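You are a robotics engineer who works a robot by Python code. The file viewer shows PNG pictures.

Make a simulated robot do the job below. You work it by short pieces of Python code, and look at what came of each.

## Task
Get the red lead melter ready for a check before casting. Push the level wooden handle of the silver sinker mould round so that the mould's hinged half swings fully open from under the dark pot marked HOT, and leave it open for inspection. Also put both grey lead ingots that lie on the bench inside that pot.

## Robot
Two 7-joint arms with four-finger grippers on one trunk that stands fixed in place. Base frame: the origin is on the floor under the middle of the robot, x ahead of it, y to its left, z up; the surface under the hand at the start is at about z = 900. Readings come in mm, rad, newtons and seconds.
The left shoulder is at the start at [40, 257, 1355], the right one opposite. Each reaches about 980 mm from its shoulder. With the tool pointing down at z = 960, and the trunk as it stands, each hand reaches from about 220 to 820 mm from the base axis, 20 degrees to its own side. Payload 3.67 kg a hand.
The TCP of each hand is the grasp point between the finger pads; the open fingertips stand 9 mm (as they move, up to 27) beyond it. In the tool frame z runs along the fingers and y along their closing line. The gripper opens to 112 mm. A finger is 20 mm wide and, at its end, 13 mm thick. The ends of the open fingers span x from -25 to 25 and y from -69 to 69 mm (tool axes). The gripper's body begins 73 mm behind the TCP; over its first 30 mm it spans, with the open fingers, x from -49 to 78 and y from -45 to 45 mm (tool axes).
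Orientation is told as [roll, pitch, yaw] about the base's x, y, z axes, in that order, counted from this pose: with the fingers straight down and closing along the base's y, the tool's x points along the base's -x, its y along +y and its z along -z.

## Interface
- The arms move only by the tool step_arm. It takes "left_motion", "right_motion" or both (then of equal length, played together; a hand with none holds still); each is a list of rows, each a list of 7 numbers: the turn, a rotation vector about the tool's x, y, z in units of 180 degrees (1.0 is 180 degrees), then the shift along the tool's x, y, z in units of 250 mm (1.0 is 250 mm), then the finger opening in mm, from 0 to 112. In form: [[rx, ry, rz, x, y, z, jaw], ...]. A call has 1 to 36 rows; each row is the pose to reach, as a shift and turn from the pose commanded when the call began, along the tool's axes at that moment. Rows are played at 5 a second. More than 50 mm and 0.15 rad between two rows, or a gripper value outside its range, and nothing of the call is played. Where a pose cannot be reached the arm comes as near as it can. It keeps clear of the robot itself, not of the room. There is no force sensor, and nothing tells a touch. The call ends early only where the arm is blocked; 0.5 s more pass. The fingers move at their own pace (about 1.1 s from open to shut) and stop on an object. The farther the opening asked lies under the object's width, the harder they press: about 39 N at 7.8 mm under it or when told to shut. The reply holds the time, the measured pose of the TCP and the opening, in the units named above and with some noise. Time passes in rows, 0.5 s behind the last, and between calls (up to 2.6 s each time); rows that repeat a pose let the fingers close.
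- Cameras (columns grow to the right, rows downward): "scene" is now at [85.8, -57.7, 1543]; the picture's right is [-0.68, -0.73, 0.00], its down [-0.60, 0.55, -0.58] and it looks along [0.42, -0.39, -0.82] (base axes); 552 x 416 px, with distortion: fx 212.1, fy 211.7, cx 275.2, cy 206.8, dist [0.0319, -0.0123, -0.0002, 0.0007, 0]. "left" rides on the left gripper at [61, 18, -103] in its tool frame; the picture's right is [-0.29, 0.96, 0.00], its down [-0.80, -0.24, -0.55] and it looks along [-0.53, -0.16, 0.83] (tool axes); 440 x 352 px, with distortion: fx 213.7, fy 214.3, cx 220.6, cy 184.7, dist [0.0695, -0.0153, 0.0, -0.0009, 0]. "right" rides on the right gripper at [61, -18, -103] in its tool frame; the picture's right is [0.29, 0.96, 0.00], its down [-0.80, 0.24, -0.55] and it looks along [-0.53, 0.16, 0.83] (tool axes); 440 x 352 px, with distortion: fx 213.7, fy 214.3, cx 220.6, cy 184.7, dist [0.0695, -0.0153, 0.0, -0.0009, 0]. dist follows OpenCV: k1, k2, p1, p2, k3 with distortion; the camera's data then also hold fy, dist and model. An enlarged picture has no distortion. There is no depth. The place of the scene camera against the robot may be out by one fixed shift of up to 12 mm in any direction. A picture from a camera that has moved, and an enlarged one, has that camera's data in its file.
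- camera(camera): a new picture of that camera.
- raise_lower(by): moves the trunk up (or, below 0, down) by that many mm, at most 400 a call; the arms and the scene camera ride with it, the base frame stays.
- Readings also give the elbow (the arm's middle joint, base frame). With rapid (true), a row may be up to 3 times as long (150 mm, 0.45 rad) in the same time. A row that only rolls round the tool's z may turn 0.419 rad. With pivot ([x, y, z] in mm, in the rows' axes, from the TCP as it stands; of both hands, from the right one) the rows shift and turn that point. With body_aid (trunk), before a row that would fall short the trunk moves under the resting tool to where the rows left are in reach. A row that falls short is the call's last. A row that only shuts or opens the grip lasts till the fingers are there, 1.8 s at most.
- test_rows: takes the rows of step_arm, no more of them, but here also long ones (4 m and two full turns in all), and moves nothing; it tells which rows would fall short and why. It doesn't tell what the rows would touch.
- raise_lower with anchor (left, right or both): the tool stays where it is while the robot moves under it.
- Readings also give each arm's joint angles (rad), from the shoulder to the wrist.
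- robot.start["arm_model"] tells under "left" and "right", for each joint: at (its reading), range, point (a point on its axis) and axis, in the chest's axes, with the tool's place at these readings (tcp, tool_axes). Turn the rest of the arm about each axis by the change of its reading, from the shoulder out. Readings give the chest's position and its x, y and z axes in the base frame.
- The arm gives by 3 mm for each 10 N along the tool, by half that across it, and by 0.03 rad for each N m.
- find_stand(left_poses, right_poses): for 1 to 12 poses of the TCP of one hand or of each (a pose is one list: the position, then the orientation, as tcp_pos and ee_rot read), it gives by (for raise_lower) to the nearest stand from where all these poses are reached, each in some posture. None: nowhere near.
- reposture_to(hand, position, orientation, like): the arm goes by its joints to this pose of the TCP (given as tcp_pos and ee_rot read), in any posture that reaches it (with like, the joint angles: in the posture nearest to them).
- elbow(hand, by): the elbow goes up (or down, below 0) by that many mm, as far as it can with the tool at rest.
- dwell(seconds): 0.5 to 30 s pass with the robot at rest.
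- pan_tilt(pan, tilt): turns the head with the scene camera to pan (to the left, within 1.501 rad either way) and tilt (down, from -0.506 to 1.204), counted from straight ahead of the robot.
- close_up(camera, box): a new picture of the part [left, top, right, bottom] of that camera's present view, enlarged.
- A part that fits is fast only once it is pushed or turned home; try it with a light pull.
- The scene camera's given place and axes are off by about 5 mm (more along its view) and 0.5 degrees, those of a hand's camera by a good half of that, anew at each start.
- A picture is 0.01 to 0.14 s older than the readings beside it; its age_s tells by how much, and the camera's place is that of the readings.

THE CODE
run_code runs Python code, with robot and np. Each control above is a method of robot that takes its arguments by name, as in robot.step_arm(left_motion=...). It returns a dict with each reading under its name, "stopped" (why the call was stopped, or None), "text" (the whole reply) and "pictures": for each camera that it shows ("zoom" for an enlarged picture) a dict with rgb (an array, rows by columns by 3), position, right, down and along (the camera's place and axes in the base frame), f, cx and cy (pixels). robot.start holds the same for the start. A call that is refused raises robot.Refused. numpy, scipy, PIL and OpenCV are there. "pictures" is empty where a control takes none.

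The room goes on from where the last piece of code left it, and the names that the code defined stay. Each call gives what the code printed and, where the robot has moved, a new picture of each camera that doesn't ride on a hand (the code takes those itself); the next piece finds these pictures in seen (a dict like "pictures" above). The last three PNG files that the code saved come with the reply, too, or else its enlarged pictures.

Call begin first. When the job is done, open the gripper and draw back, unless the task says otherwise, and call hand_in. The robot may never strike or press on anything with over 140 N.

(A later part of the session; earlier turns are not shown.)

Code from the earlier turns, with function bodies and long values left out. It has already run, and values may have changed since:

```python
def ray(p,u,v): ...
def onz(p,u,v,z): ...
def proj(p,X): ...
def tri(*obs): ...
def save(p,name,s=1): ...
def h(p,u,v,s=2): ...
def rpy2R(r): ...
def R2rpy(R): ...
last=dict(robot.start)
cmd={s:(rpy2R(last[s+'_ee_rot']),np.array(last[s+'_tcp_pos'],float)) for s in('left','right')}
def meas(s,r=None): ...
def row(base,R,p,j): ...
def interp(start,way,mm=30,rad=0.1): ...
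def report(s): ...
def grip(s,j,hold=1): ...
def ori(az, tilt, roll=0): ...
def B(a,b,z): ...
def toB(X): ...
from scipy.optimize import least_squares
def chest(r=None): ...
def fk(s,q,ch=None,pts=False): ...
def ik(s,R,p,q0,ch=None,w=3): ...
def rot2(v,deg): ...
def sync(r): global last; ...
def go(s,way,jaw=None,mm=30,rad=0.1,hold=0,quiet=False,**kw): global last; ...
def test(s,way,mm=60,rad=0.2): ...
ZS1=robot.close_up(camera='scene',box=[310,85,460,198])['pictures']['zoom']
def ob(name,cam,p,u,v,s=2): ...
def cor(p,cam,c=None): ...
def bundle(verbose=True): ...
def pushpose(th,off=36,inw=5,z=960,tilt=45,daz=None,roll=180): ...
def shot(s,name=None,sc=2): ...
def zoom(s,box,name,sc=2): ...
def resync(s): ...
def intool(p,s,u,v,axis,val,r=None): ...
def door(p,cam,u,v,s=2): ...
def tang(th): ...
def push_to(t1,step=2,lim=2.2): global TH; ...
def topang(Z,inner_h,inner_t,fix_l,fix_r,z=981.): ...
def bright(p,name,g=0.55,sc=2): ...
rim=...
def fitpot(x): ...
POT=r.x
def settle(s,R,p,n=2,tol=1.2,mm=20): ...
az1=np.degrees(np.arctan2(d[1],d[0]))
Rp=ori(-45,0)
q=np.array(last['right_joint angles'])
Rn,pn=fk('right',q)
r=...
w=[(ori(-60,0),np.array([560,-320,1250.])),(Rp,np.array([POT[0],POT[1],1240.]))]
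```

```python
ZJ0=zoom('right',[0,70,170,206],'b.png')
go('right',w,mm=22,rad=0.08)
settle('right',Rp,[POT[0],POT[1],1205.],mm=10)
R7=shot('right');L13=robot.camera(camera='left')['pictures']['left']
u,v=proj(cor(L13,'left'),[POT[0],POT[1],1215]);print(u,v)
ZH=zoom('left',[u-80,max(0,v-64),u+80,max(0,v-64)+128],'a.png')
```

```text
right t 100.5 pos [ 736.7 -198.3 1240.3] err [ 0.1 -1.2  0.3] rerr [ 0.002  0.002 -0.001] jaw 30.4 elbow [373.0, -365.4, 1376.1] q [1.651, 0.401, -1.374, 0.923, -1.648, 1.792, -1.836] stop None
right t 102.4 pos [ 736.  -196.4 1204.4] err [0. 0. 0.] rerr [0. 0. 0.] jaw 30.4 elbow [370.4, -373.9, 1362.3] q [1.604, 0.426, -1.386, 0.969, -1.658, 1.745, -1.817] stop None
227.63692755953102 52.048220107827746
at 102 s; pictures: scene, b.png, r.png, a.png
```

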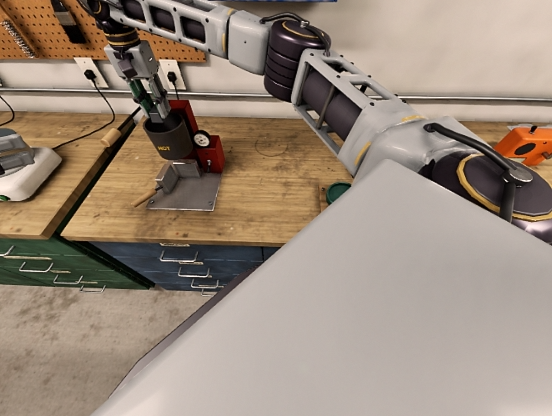

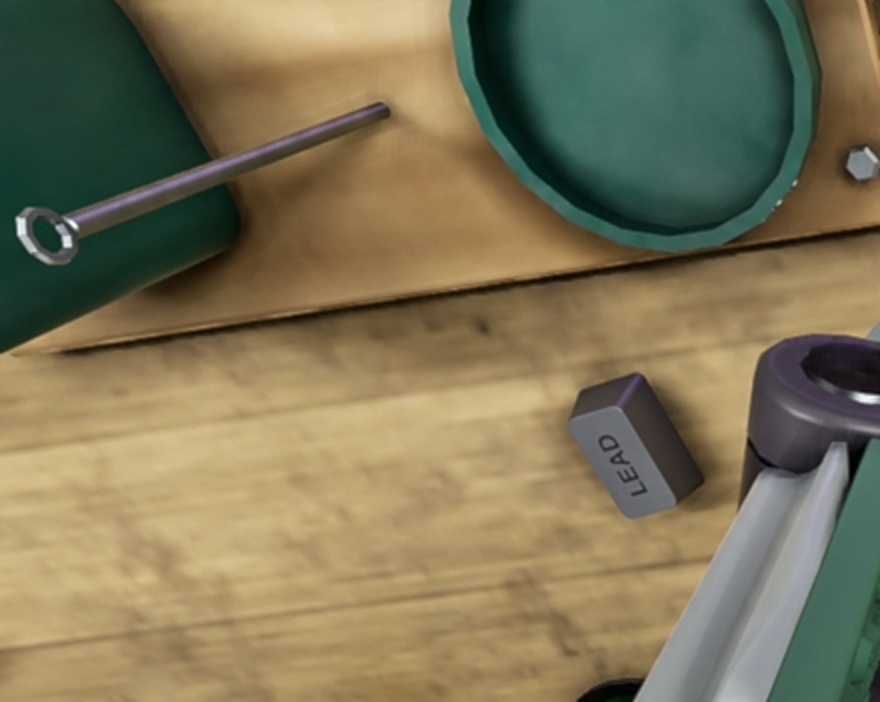

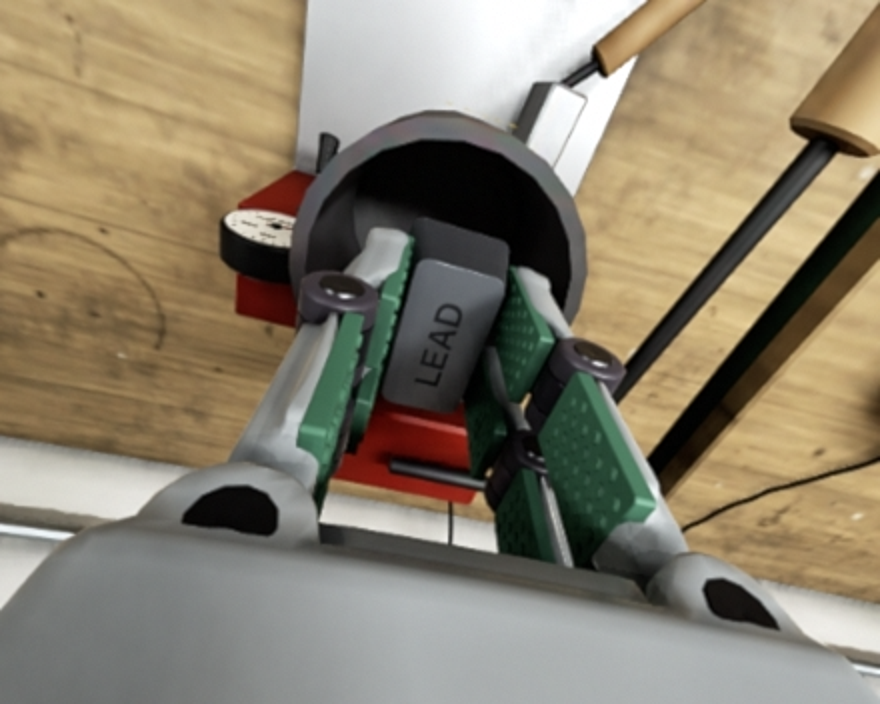

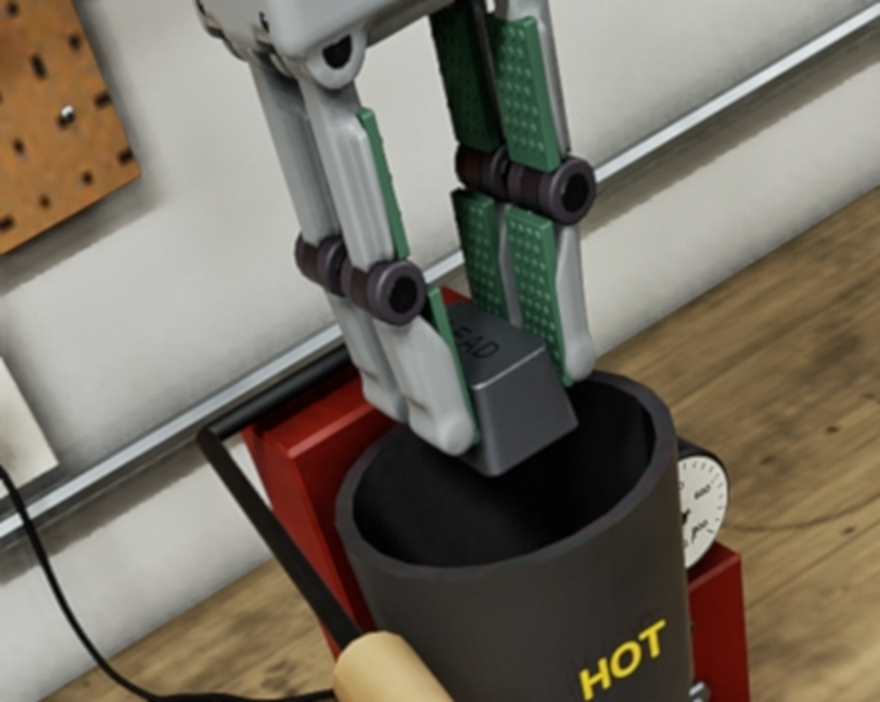

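```python
rim=rim[:2]+[(R7,'right',[(430,138),(480,143),(530,177),(560,220),(572,265),(375,156),(335,186),(308,235)]),
  (ZH,'left',[(353,515),(375,548),(440,567),(520,556),(590,525),(645,470),(655,430),(635,395),(370,465)])]
r=least_squares(fitpot,POT);print(r.x,r.fun.round(1));POT=r.x
Rr,pr=meas('right')
def other(p,cam,u,v,axis,val):
    o,d=ray(*h(cor(p,cam),u,v));o=Rr.T@(o-pr);d=Rr.T@d
    return o+d*(val-o[axis])/d[axis]
for nm,uv,x in [('knL',(403,294),27),('knR',(574,189),27),('pivL',(338,54),30),('lugbot',(340,89),30),('ing_bl',(495,476),28),('ing_br',(579,426),28),('ing_tl',(474,387),25),('proxR',(551,5),25),('proxR2',(566,150),25),('knRout',(597,182),27)]:
    print(nm,other(ZH,'left',*uv,0,x))
for nm,uv,x in [('knL',(342,287),27),('knR',(592,354),27),('knRout',(623,372),27),('proxR',(685,548),23),('proxL',(230,462),23),('lugL',(231,508),33),('lugR',(742,603),33)]:
    print(nm,intool(R7,'right',uv[0]/2,uv[1]/2,0,x))
```

```text
[ 736.102 -197.659 1149.928   51.312 1048.755] [-0.  -0.5 -1.  -0.6 -1.  -0.9 -0.1  0.6  0.4  0.1 -0.   1.1  1.5  1.5  1.   0.9  0.4  0.5 -0.  -0.3 -0.4 -0.9 -0.9 -0.2  0.1  0.2  1.   0.9  0.7  0.4 -0.4
  0.2  0.2 -0.3 -2.4 -2.9 -2.1  0.4  1.7  3.  -1.5 -1.2 -0.2  0.6  1.5  1.7  2.1  2.6 -2.4 -0.6 -1.2 -1.6 -2.4 -0.  -0.1 -0.4  0.2 -0.5 -1.5  1.3  1.5  0.3]
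knL [ 27.     26.954 -23.344]
knR [ 27.    -29.733 -24.067]
pivL [ 30.     28.277 -78.876]
lugbot [ 30.    30.1  -72.65]
ing_bl [28.    13.652 38.036]
ing_br [ 28.    -18.258  38.725]
ing_tl [25.    12.082 11.091]
proxR [ 25.   -32.3  -64.42]
proxR2 [ 25.    -30.339 -33.033]
knRout [ 27.    -37.208 -22.517]
knL [ 27.    -30.631 -29.654]
knR [ 27.     21.11  -29.396]
knRout [ 27.     26.422 -33.759]
proxR [ 23.     22.7   -70.347]
proxL [ 23.    -34.268 -71.01 ]
lugL [ 33.    -29.607 -83.666]
lugR [ 33.     14.275 -83.691]
at 102 s; pictures: none, as the robot has not moved
```

```python
PC=np.array([POT[0],POT[1],0])
settle('right',Rp,PC+[0,0,1165],mm=8)
go('right',[(Rp,PC+[0,0,1135])],mm=6)
ZH2=zoom('left',[150,20,310,148],'b.png')
go('right',[(Rp,PC+[0,0,1100])],mm=6)
R8=shot('right')
ZH3=zoom('left',[150,20,310,148],'a.png')
```

```text
right t 105.0 pos [ 735.9 -196.5 1165.4] err [-0.2  1.2  0.4] rerr [-0.002 -0.002  0.002] jaw 30.4 elbow [371.8, -379.7, 1343.5] q [1.552, 0.44, -1.405, 1.0, -1.677, 1.689, -1.805] stop None
right t 106.4 pos [ 735.4 -196.7 1132.5] err [-0.7  1.  -2.5] rerr [-0.002 -0.002  0.002] jaw 30.4 elbow [370.7, -377.2, 1331.2] q [1.513, 0.445, -1.417, 1.009, -1.691, 1.646, -1.801] stop None
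right t 107.9 pos [ 736.3 -196.4 1096.1] err [ 0.2  1.3 -3.9] rerr [-0.002  0.001  0.002] jaw 30.4 elbow [371.9, -381.1, 1316.7] q [1.47, 0.445, -1.433, 1.004, -1.705, 1.597, -1.806] stop None
at 108 s; pictures: scene, b.png, r.png, a.png
```

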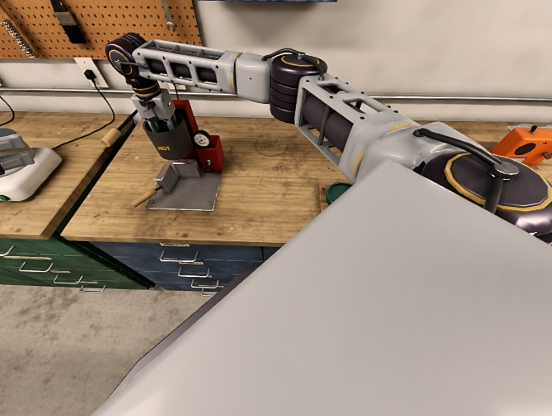

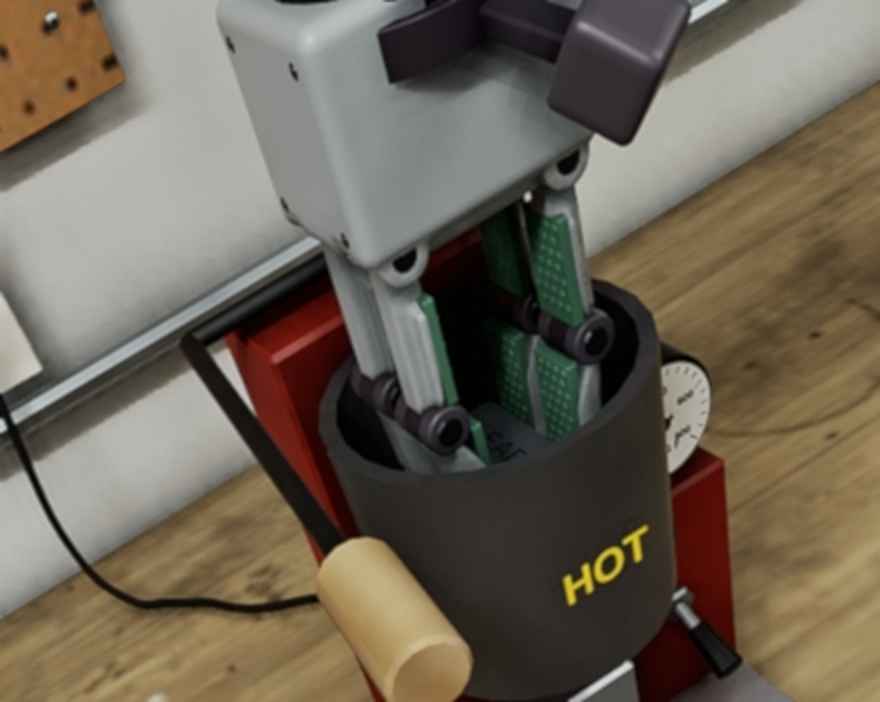

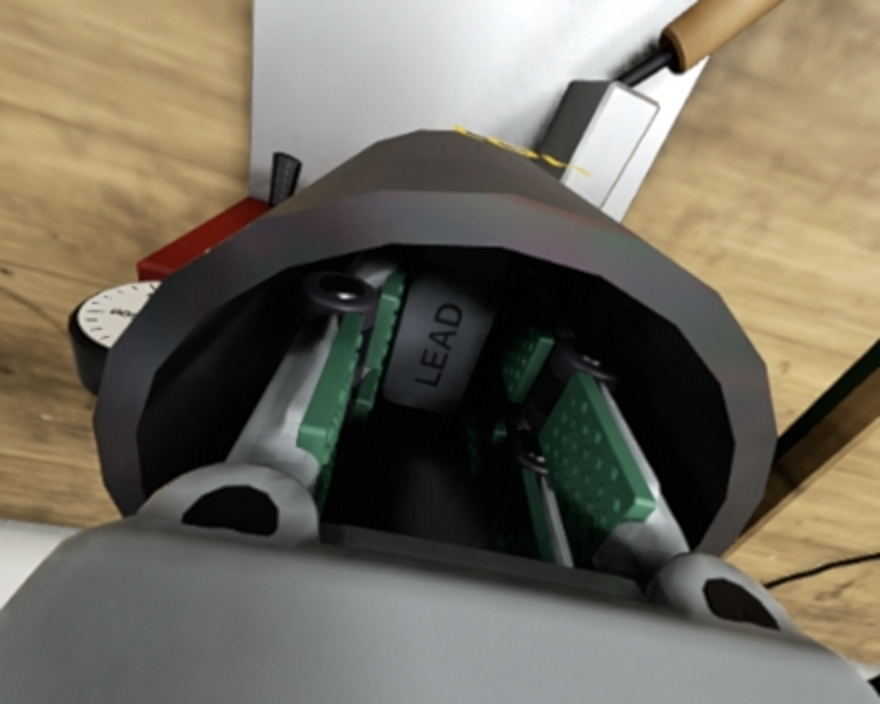

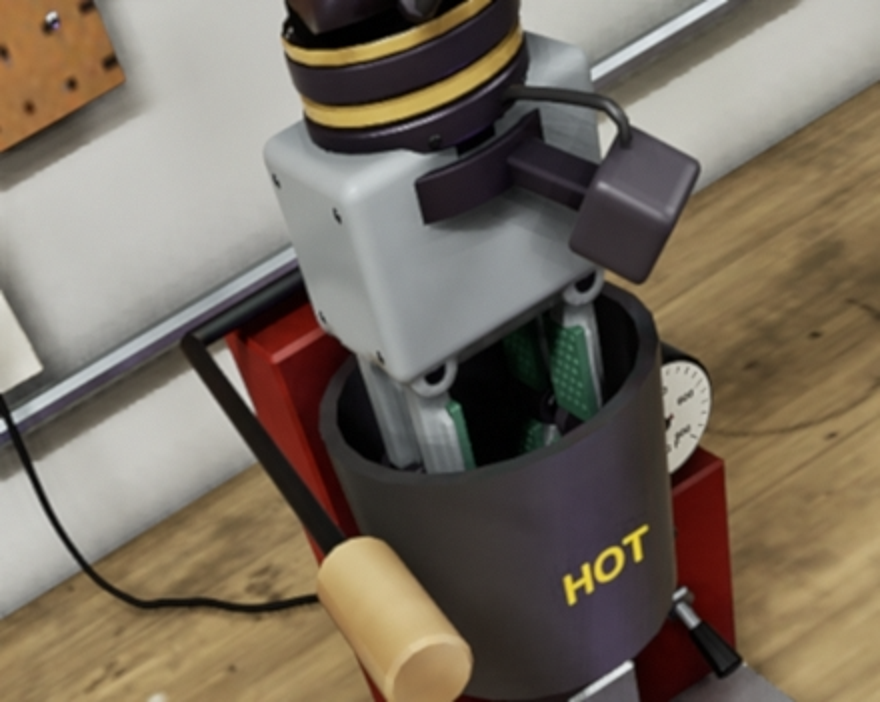

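```python
def lower_until(s,zmin,step=2.5,lim=2.5):
    e0=meas(s)[1][2]-cmd[s][1][2]
    while meas(s)[1][2]>zmin:
        go(s,[(cmd[s][0],cmd[s][1]-[0,0,step])],quiet=True)
        p=meas(s)[1];er=p[2]-cmd[s][1][2]-e0;print(p,'lag %.1f'%er,last[s+'_grip_width'],last['chest position'][2])
        if er>lim: print('contact');return True
    return False
lower_until('right',1080)
R9=shot('right')
ZH4=zoom('left',[150,20,310,148],'a.png')
```

```text
[ 735.7 -197.8 1095.6] lag 2.0 30.4 1344.7
[ 735.1 -196.5 1094.2] lag 3.1 30.4 1344.7
contact
at 109 s; pictures: scene, r.png, a.png
```

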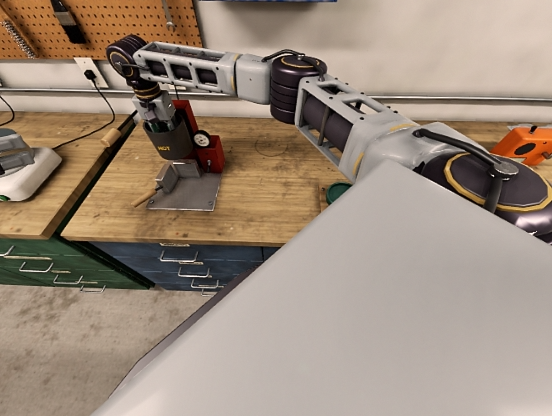

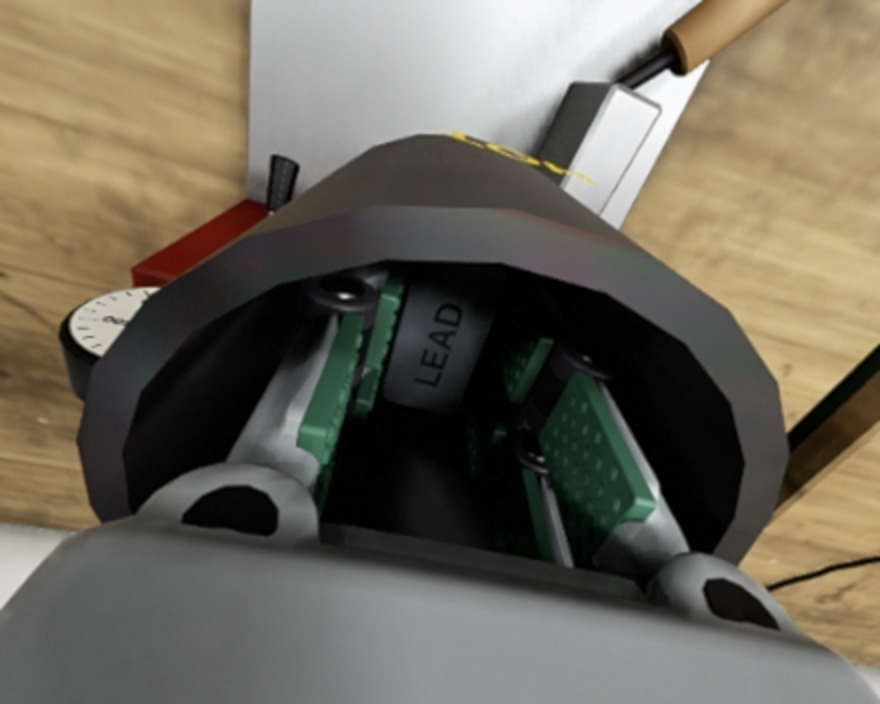

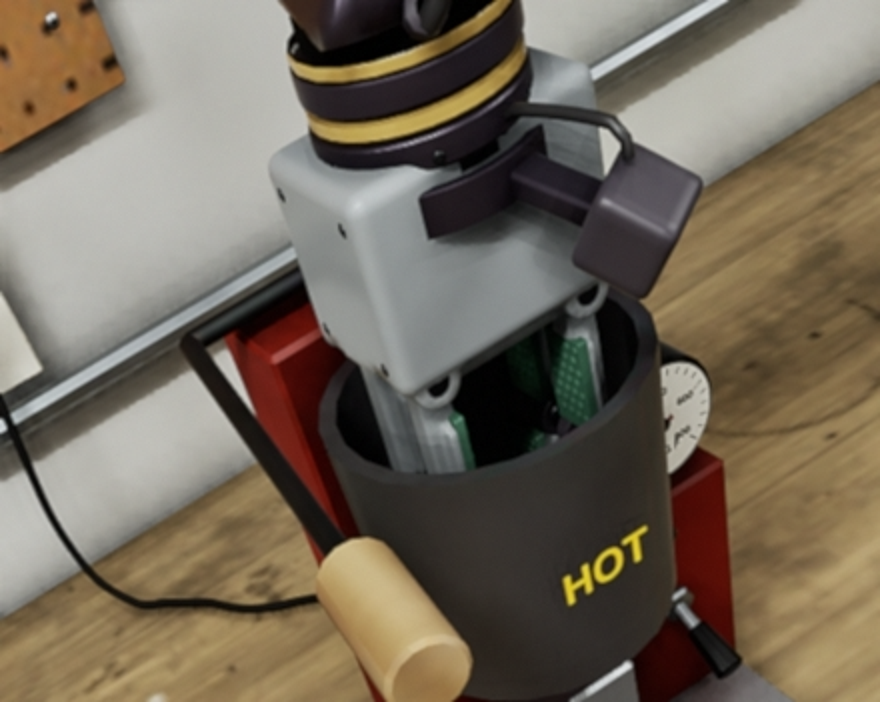

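```python
def avgpos(s,n=4):
    global last
    P=[]
    for i in range(n):
        last=robot.dwell(seconds=0.5);P.append(meas(s)[1])
    return np.mean(P,0)
def lower_until(s,zmin,step=3,lim=1.8):
    p=avgpos(s);e0=p[2]-cmd[s][1][2];print(p,e0)
    while p[2]>zmin:
        go(s,[(cmd[s][0],cmd[s][1]-[0,0,step])],quiet=True)
        p=avgpos(s);er=p[2]-cmd[s][1][2]-e0;print(p,'lag %.1f'%er,last[s+'_grip_width'],last['chest position'][2])
        if er>lim: print('contact');return True
    return False
lower_until('right',1082)
R9=shot('right')
ZH4=zoom('left',[150,20,310,148],'a.png')
```

```text
[ 735.1 -196.5 1094.1] -0.900000000000091
[ 735.  -196.3 1094. ] lag 2.9 30.4 1344.7
contact
at 114 s; pictures: scene, r.png, a.png
```

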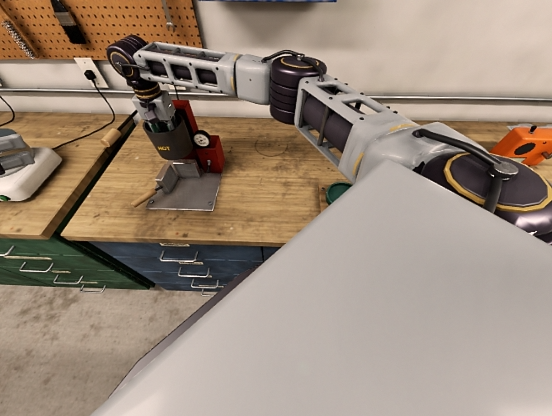

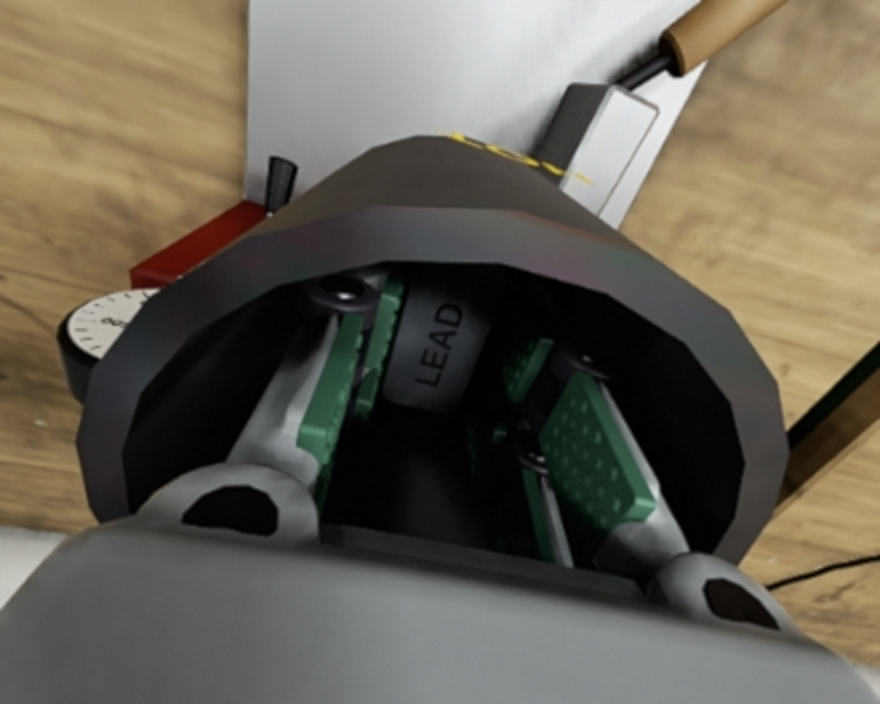

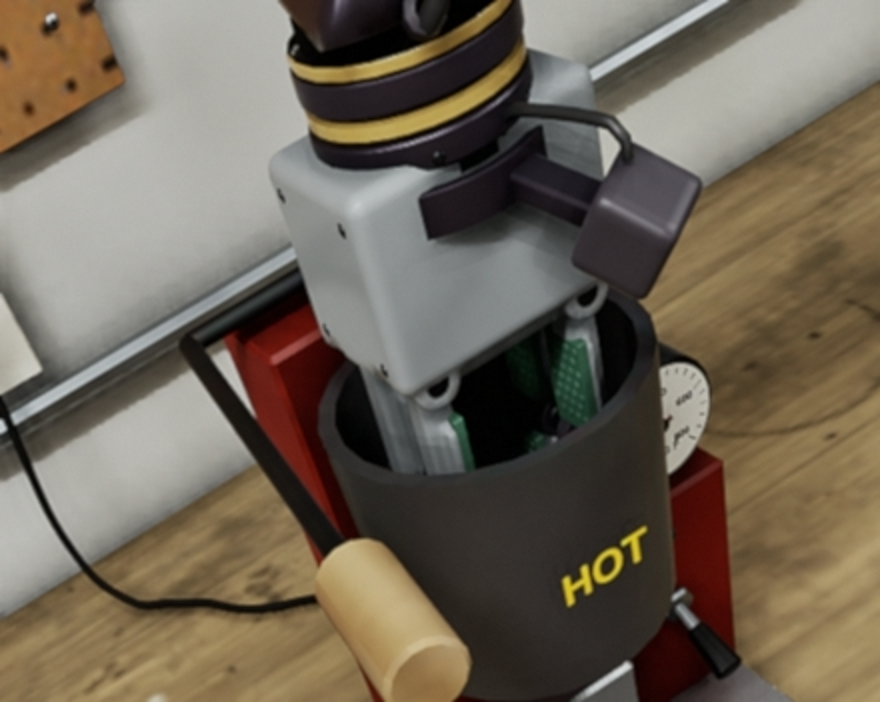

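```python
go('right',[(cmd['right'][0],cmd['right'][1]+[0,0,3])])
grip('right',38,hold=2)
go('right',[(cmd['right'][0],cmd['right'][1]+[0,0,30])],mm=5)
R10=shot('right','r0.png')
go('right',[(Rp,PC+[0,0,1235])],mm=12)
R11=shot('right')
u,v=proj(cor(R11,'right'),PC+[0,0,1110])
ZQ=zoom('right',[u-75,v-60,u+75,v+60],'a.png');bright(ZQ,'a.png')
```

```text
right t 114.0 pos [ 735.4 -196.4 1093.4] err [-0.7  1.3 -1.6] rerr [-0.002 -0.001  0.   ] jaw 30.4 elbow [370.1, -375.8, 1314.1] q [1.464, 0.442, -1.433, 0.998, -1.705, 1.592, -1.806] stop None
right t 115.0 pos [ 735.4 -195.9 1093.3] err [-0.7  1.8 -1.7] rerr [-0.001  0.001 -0.006] jaw 38.1 elbow [371.3, -376.7, 1314.4] q [1.464, 0.438, -1.433, 0.995, -1.705, 1.592, -1.803] stop None
right t 116.7 pos [ 735.  -195.5 1123.3] err [-1.1  2.2 -1.7] rerr [-0.001  0.001 -0.006] jaw 38.1 elbow [371.2, -375.9, 1327.6] q [1.501, 0.443, -1.421, 1.004, -1.691, 1.634, -1.801] stop None
right t 119.8 pos [ 735.5 -197.9 1235.6] err [-0.6 -0.2  0.6] rerr [-0.001  0.001 -0.004] jaw 38.1 elbow [372.2, -366.3, 1378.2] q [1.648, 0.407, -1.381, 0.935, -1.649, 1.787, -1.826] stop None
at 120 s; pictures: scene, r0.png, r.png, a.png
```

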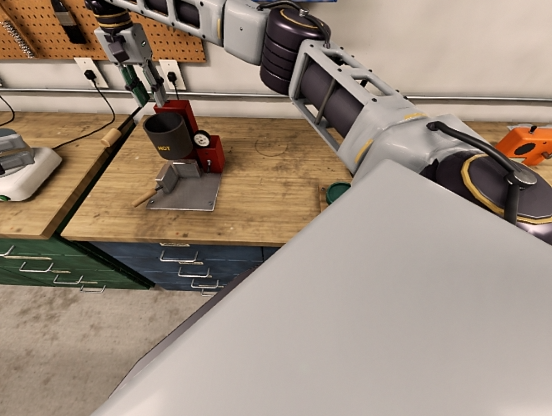

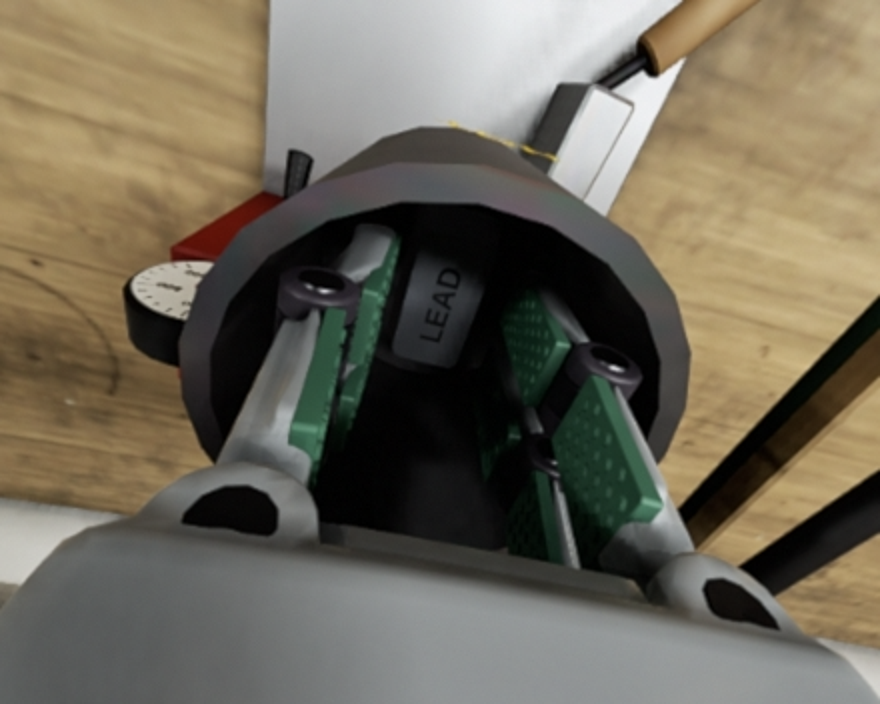

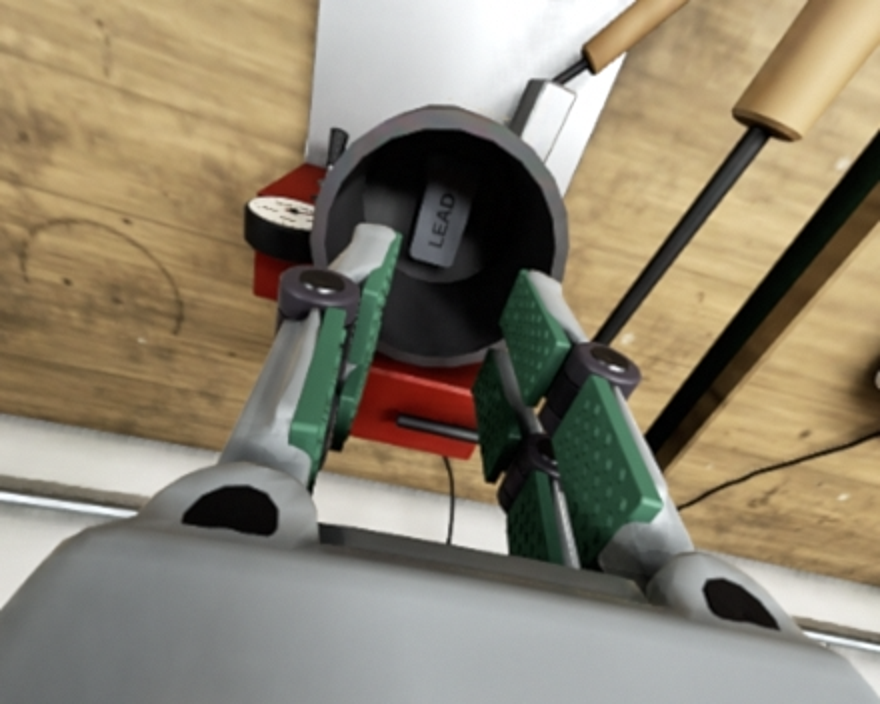

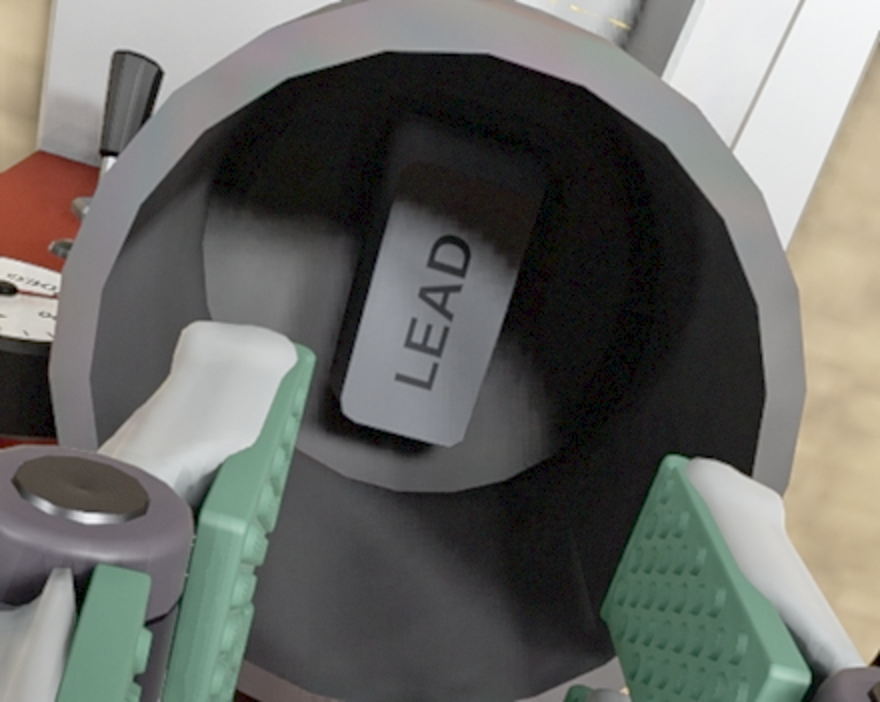

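```python
cs,cr=cor(ZS1,'scene'),cor(ZJ0,'right')
J={k:tri(h(cs,*a),h(cr,*b)) for k,a,b in [('bl',(397,336),(679,504)),('br',(451,333),(628,522)),('fr',(491,402),(566,420)),('fl',(436,408),(621,401)),('ring',(826,265),(46,236))]}
for k,v in J.items(): print(k,v)
print('rod base',onz(*h(cr,383,110),918),'dish back',onz(*h(cr,680,250),940),'board',onz(*h(cr,600,266),918))
I2=np.mean([J[k][0] for k in('bl','br','fr','fl')],0)
d=J['bl'][0]+J['br'][0]-J['fl'][0]-J['fr'][0];az2=np.degrees(np.arctan2(d[1],d[0]));print(I2,az2)
resync('right')
w=[(ori(-40,0),np.array([560,-380,1250.])),(ori(az2,0),np.array([400,-640,1200.])),(ori(az2,0),np.array([I2[0],I2[1],1080.]))]
test('right',w+[(ori(az2,0),np.array([I2[0],I2[1],935.]))])
q=np.array(last['right_joint angles'])
for R_,p_ in w+[(ori(az2,0),np.array([I2[0],I2[1],935.]))]:
    q,er=ik('right',R_,p_,q);print(q,round(er,1),fk('right',q,pts=True)[2][3])
```

```text
bl (array([ 346.871, -706.792,  929.745]), [0.5, 0.5])
br (array([ 332.308, -730.814,  927.475]), [0.3, 0.3])
fr (array([ 290.752, -697.506,  929.072]), [0.4, 0.4])
fl (array([ 305.639, -675.992,  928.465]), [0.9, 0.9])
ring (array([ 185.748, -622.741, 1079.024]), [0.7, 0.7])
rod base [ 186.356 -622.758  918.   ] dish back [ 300.724 -594.963  940.   ] board [ 274.727 -630.805  918.   ]
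[ 318.892 -702.776  928.689] -37.75306125086166
every row is in reach
[ 1.611  1.136 -1.325  1.695 -1.517  1.846 -1.874] 0.1 [ 219.215 -559.935 1361.365]
[ 1.582  1.764 -1.405  1.755 -1.538  1.743 -2.488] 0.0 [   6.787 -605.459 1351.814]
[ 1.516  1.967 -1.64   1.765 -1.571  1.448 -2.686] 0.0 [ -62.93  -591.043 1350.568]
[ 1.419  1.834 -1.914  1.644 -1.563  1.077 -2.681] 0.0 [ -19.827 -601.719 1345.579]
at 120 s; pictures: scene
```

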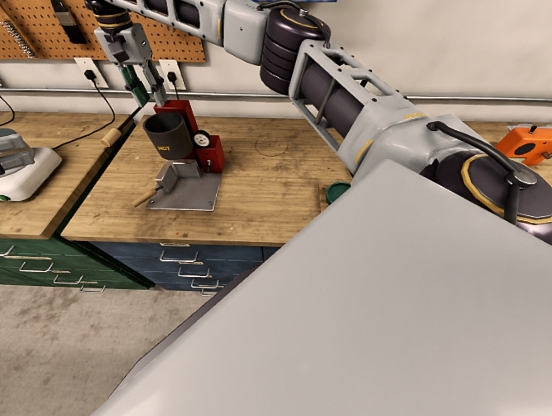

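```python
w=[(ori(-40,0),np.array([560,-380,1250.])),(ori(az2,0),np.array([400,-640,1220.])),(ori(az2,0),np.array([I2[0],I2[1],1170.]))]
go('right',w,mm=30,jaw=55)
R12=shot('right')
```

```text
right t 125.7 pos [ 319.2 -702.8 1164.1] err [ 0.3 -0.  -5.9] rerr [ 0.001  0.    -0.003] jaw 55.3 elbow [-73.1, -591.6, 1357.4] q [1.485, 1.983, -1.415, 1.782, -1.518, 1.634, -2.677] stop None
at 126 s; pictures: scene, r.png
```

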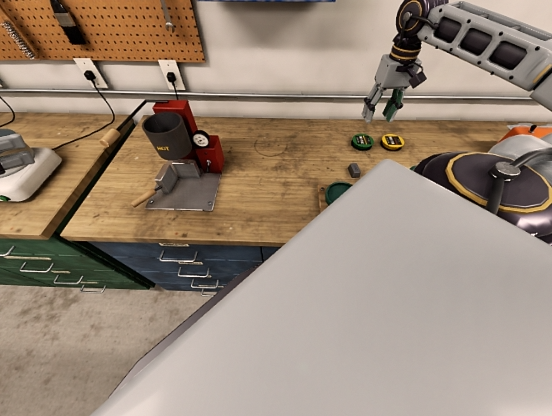

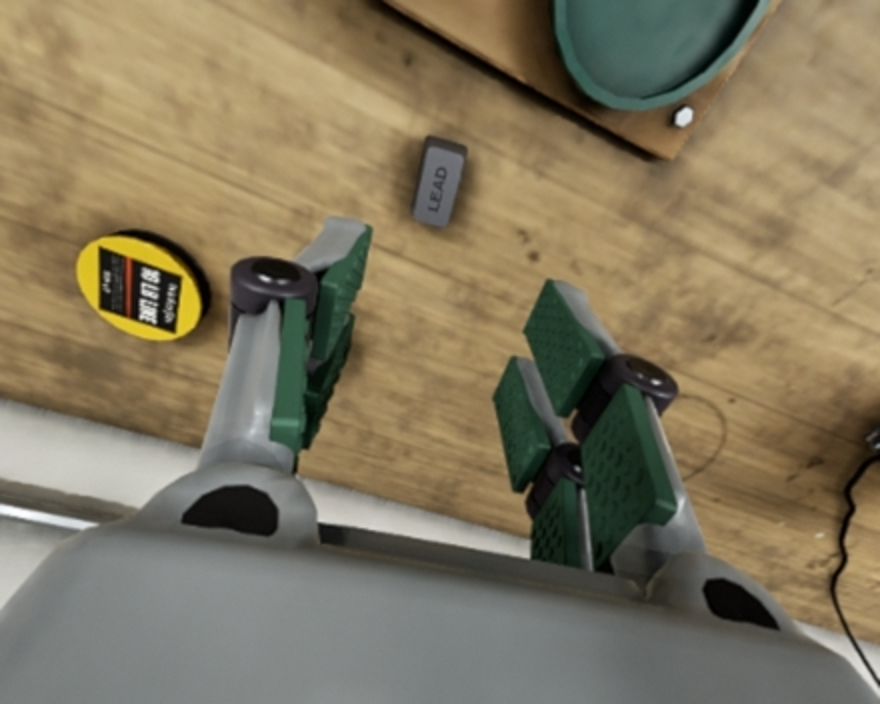

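```python
resync('left');Lpark=cmd['left']
w=[(ori(-100,80,180),np.array([540,80,1280.]))]
if test('left',w): go('left',w,mm=30)
L14=shot('left')
u,v=proj(cor(L14,'left'),[200,-660,1130]);print(u,v)
ZA=zoom('left',[max(0,u-90),max(0,v-72),max(0,u-90)+180,max(0,v-72)+144],'a.png')
```

```text
every row is in reach
left t 127.5 pos [ 544.9   80.1 1280.5] err [4.9 0.1 0.5] rerr [-0.002  0.    -0.001] jaw 112.1 elbow [254.5, 531.8, 1294.2] q [1.3, 0.983, -1.286, 1.719, -0.382, 1.063, -1.386] stop None
280.6334046368474 43.561228221095575
at 127 s; pictures: scene, l.png, a.png
```

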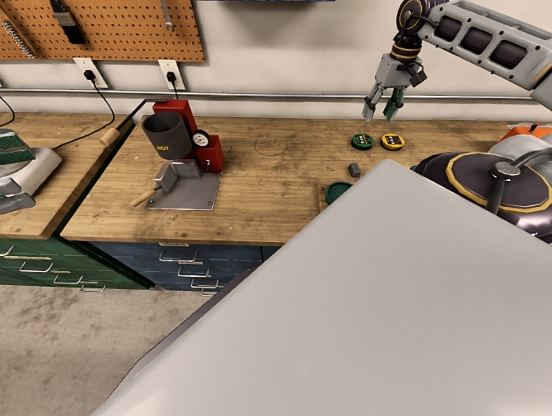

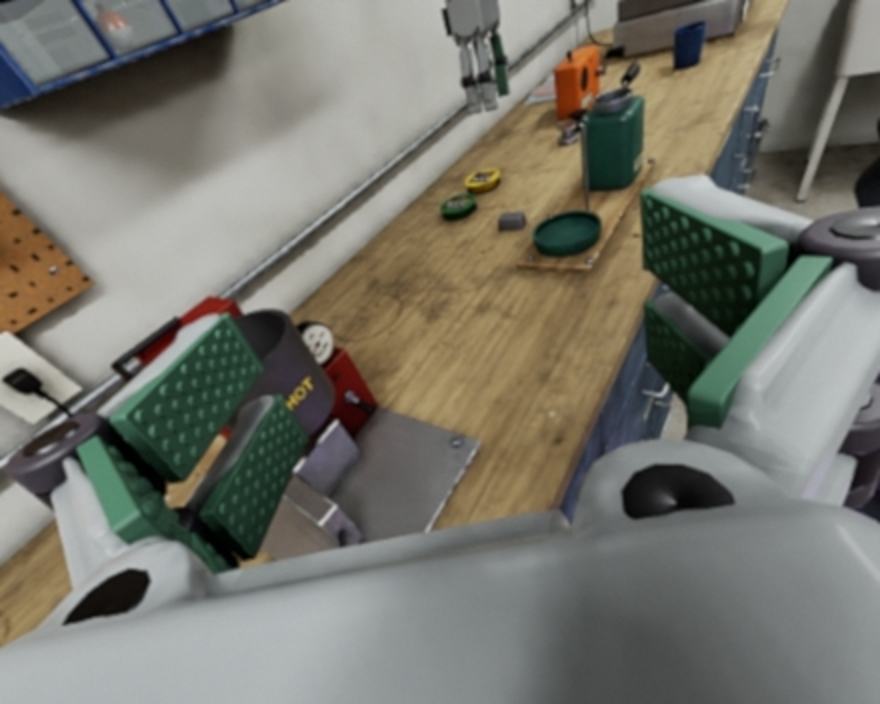

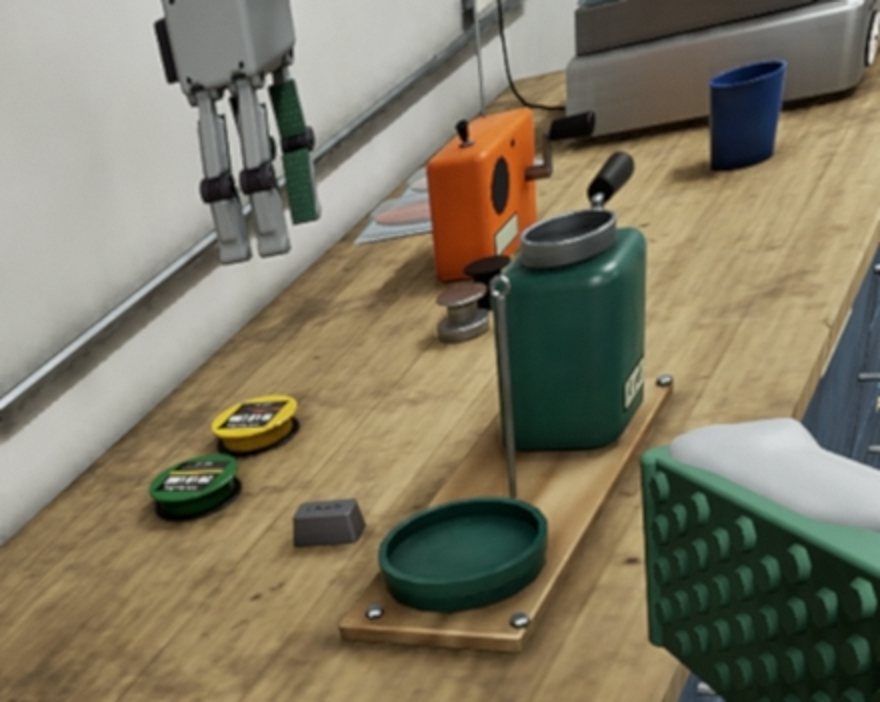

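```python
settle('right',ori(az2,0),[I2[0],I2[1],1070],n=1,mm=20)
settle('right',ori(az2,0),[I2[0],I2[1],985],mm=15)
u,v=proj(cor(L14,'left'),[200,-660,1130])
ZA=zoom('left',[max(0,u-90),max(0,v-72),max(0,u-90)+180,max(0,v-72)+144],'a.png')
R13=shot('right')
u,v=proj(cor(R13,'right'),I2);print(u,v)
ZI3=zoom('right',[u-60,v-48,u+60,v+48],'b.png')
```

```text
right t 129.4 pos [ 318.6 -702.5 1070.4] err [-0.3  0.3  0.4] rerr [ 0.001  0.    -0.003] jaw 55.3 elbow [-67.0, -593.4, 1363.9] q [1.395, 1.972, -1.573, 1.778, -1.534, 1.393, -2.679] stop None
right t 131.5 pos [ 317.8 -702.5  985.3] err [-1.1  0.3  0.3] rerr [-0.    -0.002  0.005] jaw 55.3 elbow [-43.0, -599.3, 1361.9] q [1.307, 1.901, -1.709, 1.723, -1.541, 1.171, -2.679] stop None
220.37413198868305 141.27533433518573
at 132 s; pictures: scene, a.png, r.png, b.png
```

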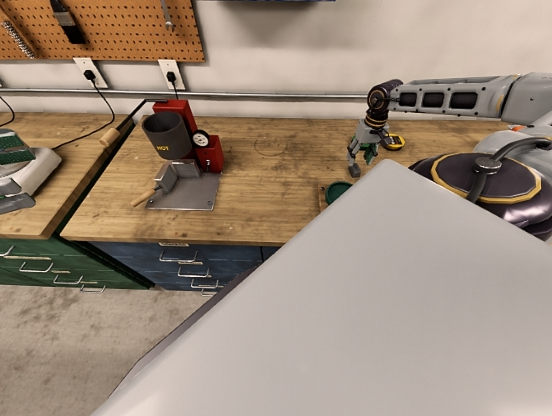

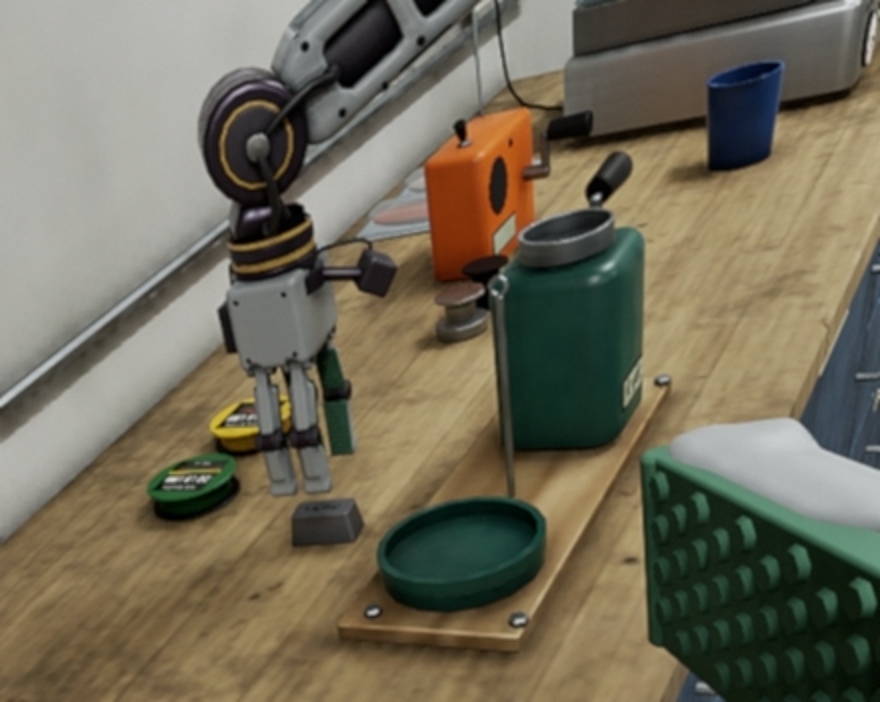

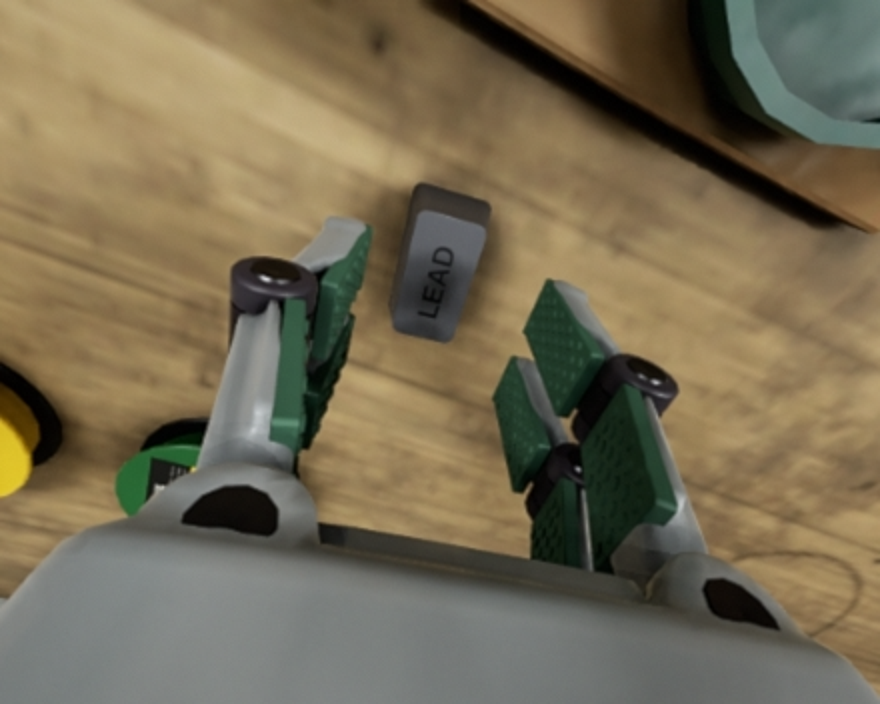

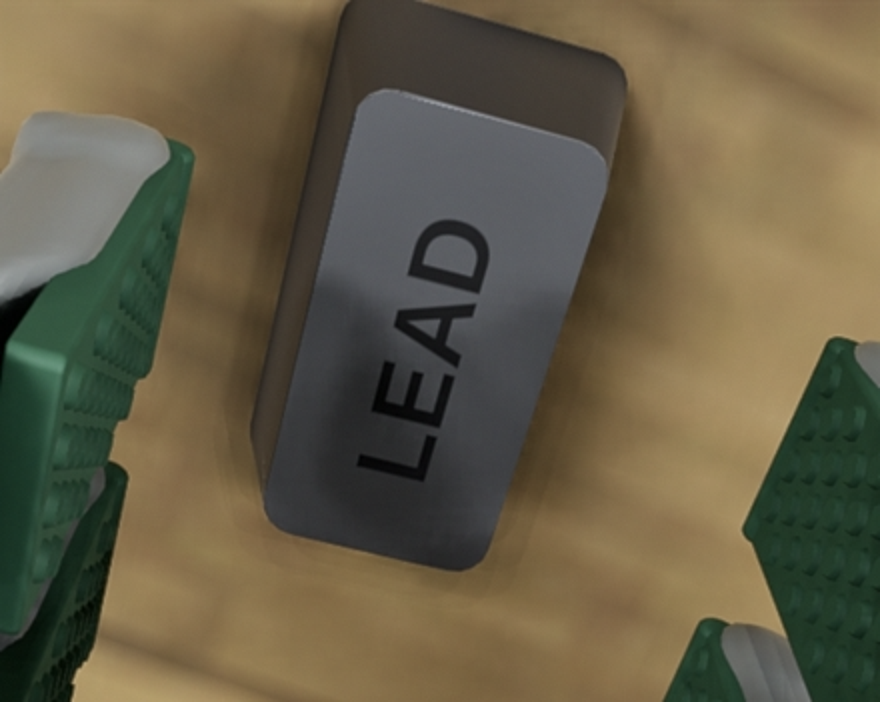

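```python
c=cor(ZI3,'right');C=[onz(*h(c,*uv),929.) for uv in[(361,81),(616,150),(481,580),(258,525)]]
I2b=np.mean(C,0);d=C[2]+C[3]-C[0]-C[1];az2b=np.degrees(np.arctan2(d[1],d[0]));print(I2b,az2b)
Rg=ori(az2b,0);pg=I2b+Rg[:,1]*1.5
settle('right',Rg,[pg[0],pg[1],938],mm=10)
grip('right',12,hold=3)
zg=meas('right')[1][2]
go('right',[(cmd['right'][0],cmd['right'][1]+[0,0,50])],mm=12)
R14=shot('right')
```

```text
[ 318.307 -704.515  929.   ] -35.52055960672892
right t 133.3 pos [ 317.9 -703.5  937. ] err [-1.3 -0.2 -1. ] rerr [ 0.    -0.006  0.004] jaw 55.3 elbow [-25.1, -603.1, 1354.1] q [1.258, 1.843, -1.777, 1.67, -1.531, 1.049, -2.717] stop None
right t 134.7 pos [ 317.6 -703.5  937.2] err [-1.6 -0.2 -0.8] rerr [-0.001 -0.009  0.003] jaw 31.1 elbow [-23.5, -600.7, 1355.8] q [1.257, 1.845, -1.777, 1.672, -1.531, 1.047, -2.717] stop None
right t 136.1 pos [ 316.6 -703.6  987.1] err [-2.6 -0.3 -0.9] rerr [-0.    -0.004  0.005] jaw 31.1 elbow [-43.9, -597.7, 1365.0] q [1.265, 1.911, -1.674, 1.728, -1.527, 1.161, -2.721] stop None
at 136 s; pictures: scene, r.png
```

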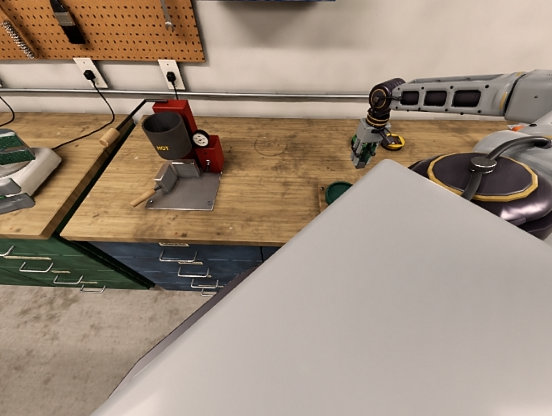

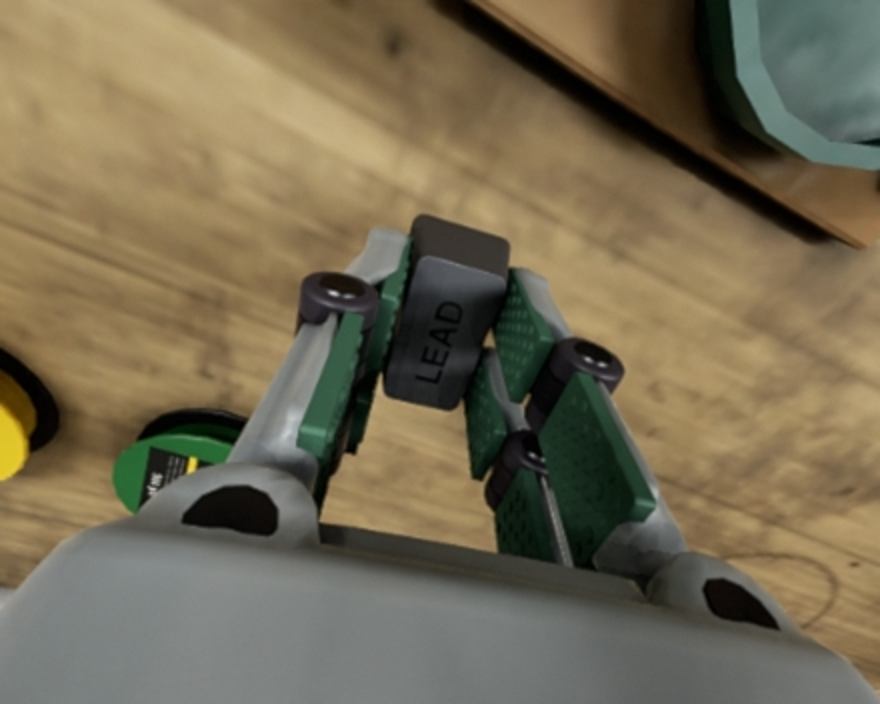

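```python
resync('left')
if test('left',[Lpark]): go('left',[Lpark],mm=30)
resync('right')
w=[(Rg,np.array([330,-695,1130.])),(Rg,np.array([400,-620,1220.])),(ori(-42,0),np.array([560,-380,1250.])),(Rp,PC+[0,0,1240])]
if test('right',w+[(Rp,PC+[0,0,1110])]):
    go('right',w,mm=22,rad=0.08)
    settle('right',Rp,PC+[0,0,1195],mm=10)
    R15=shot('right')
    ZH5=zoom('left',[150,0,310,128],'a.png')
```

```text
every row is in reach
left t 137.8 pos [ 653.2   91.4 1280. ] err [-3.5  2.3 -0.5] rerr [ 0.002 -0.003  0.003] jaw 112.1 elbow [259.6, 532.0, 1334.9] q [1.496, 0.988, -1.459, 1.728, -0.756, 0.621, -0.932] stop None
every row is in reach
right t 147.9 pos [ 737.3 -194.  1240.6] err [1.2 3.7 0.6] rerr [-0.001 -0.006 -0.002] jaw 31.1 elbow [374.9, -365.7, 1372.4] q [1.588, 0.396, -1.281, 0.946, -1.742, 1.812, -1.826] stop None
right t 150.0 pos [ 736.9 -197.  1194.1] err [ 0.8  0.7 -0.9] rerr [-0.004 -0.002 -0.002] jaw 31.1 elbow [374.3, -373.8, 1353.8] q [1.527, 0.421, -1.3, 0.983, -1.754, 1.752, -1.817] stop None
at 150 s; pictures: scene, r.png, a.png
```

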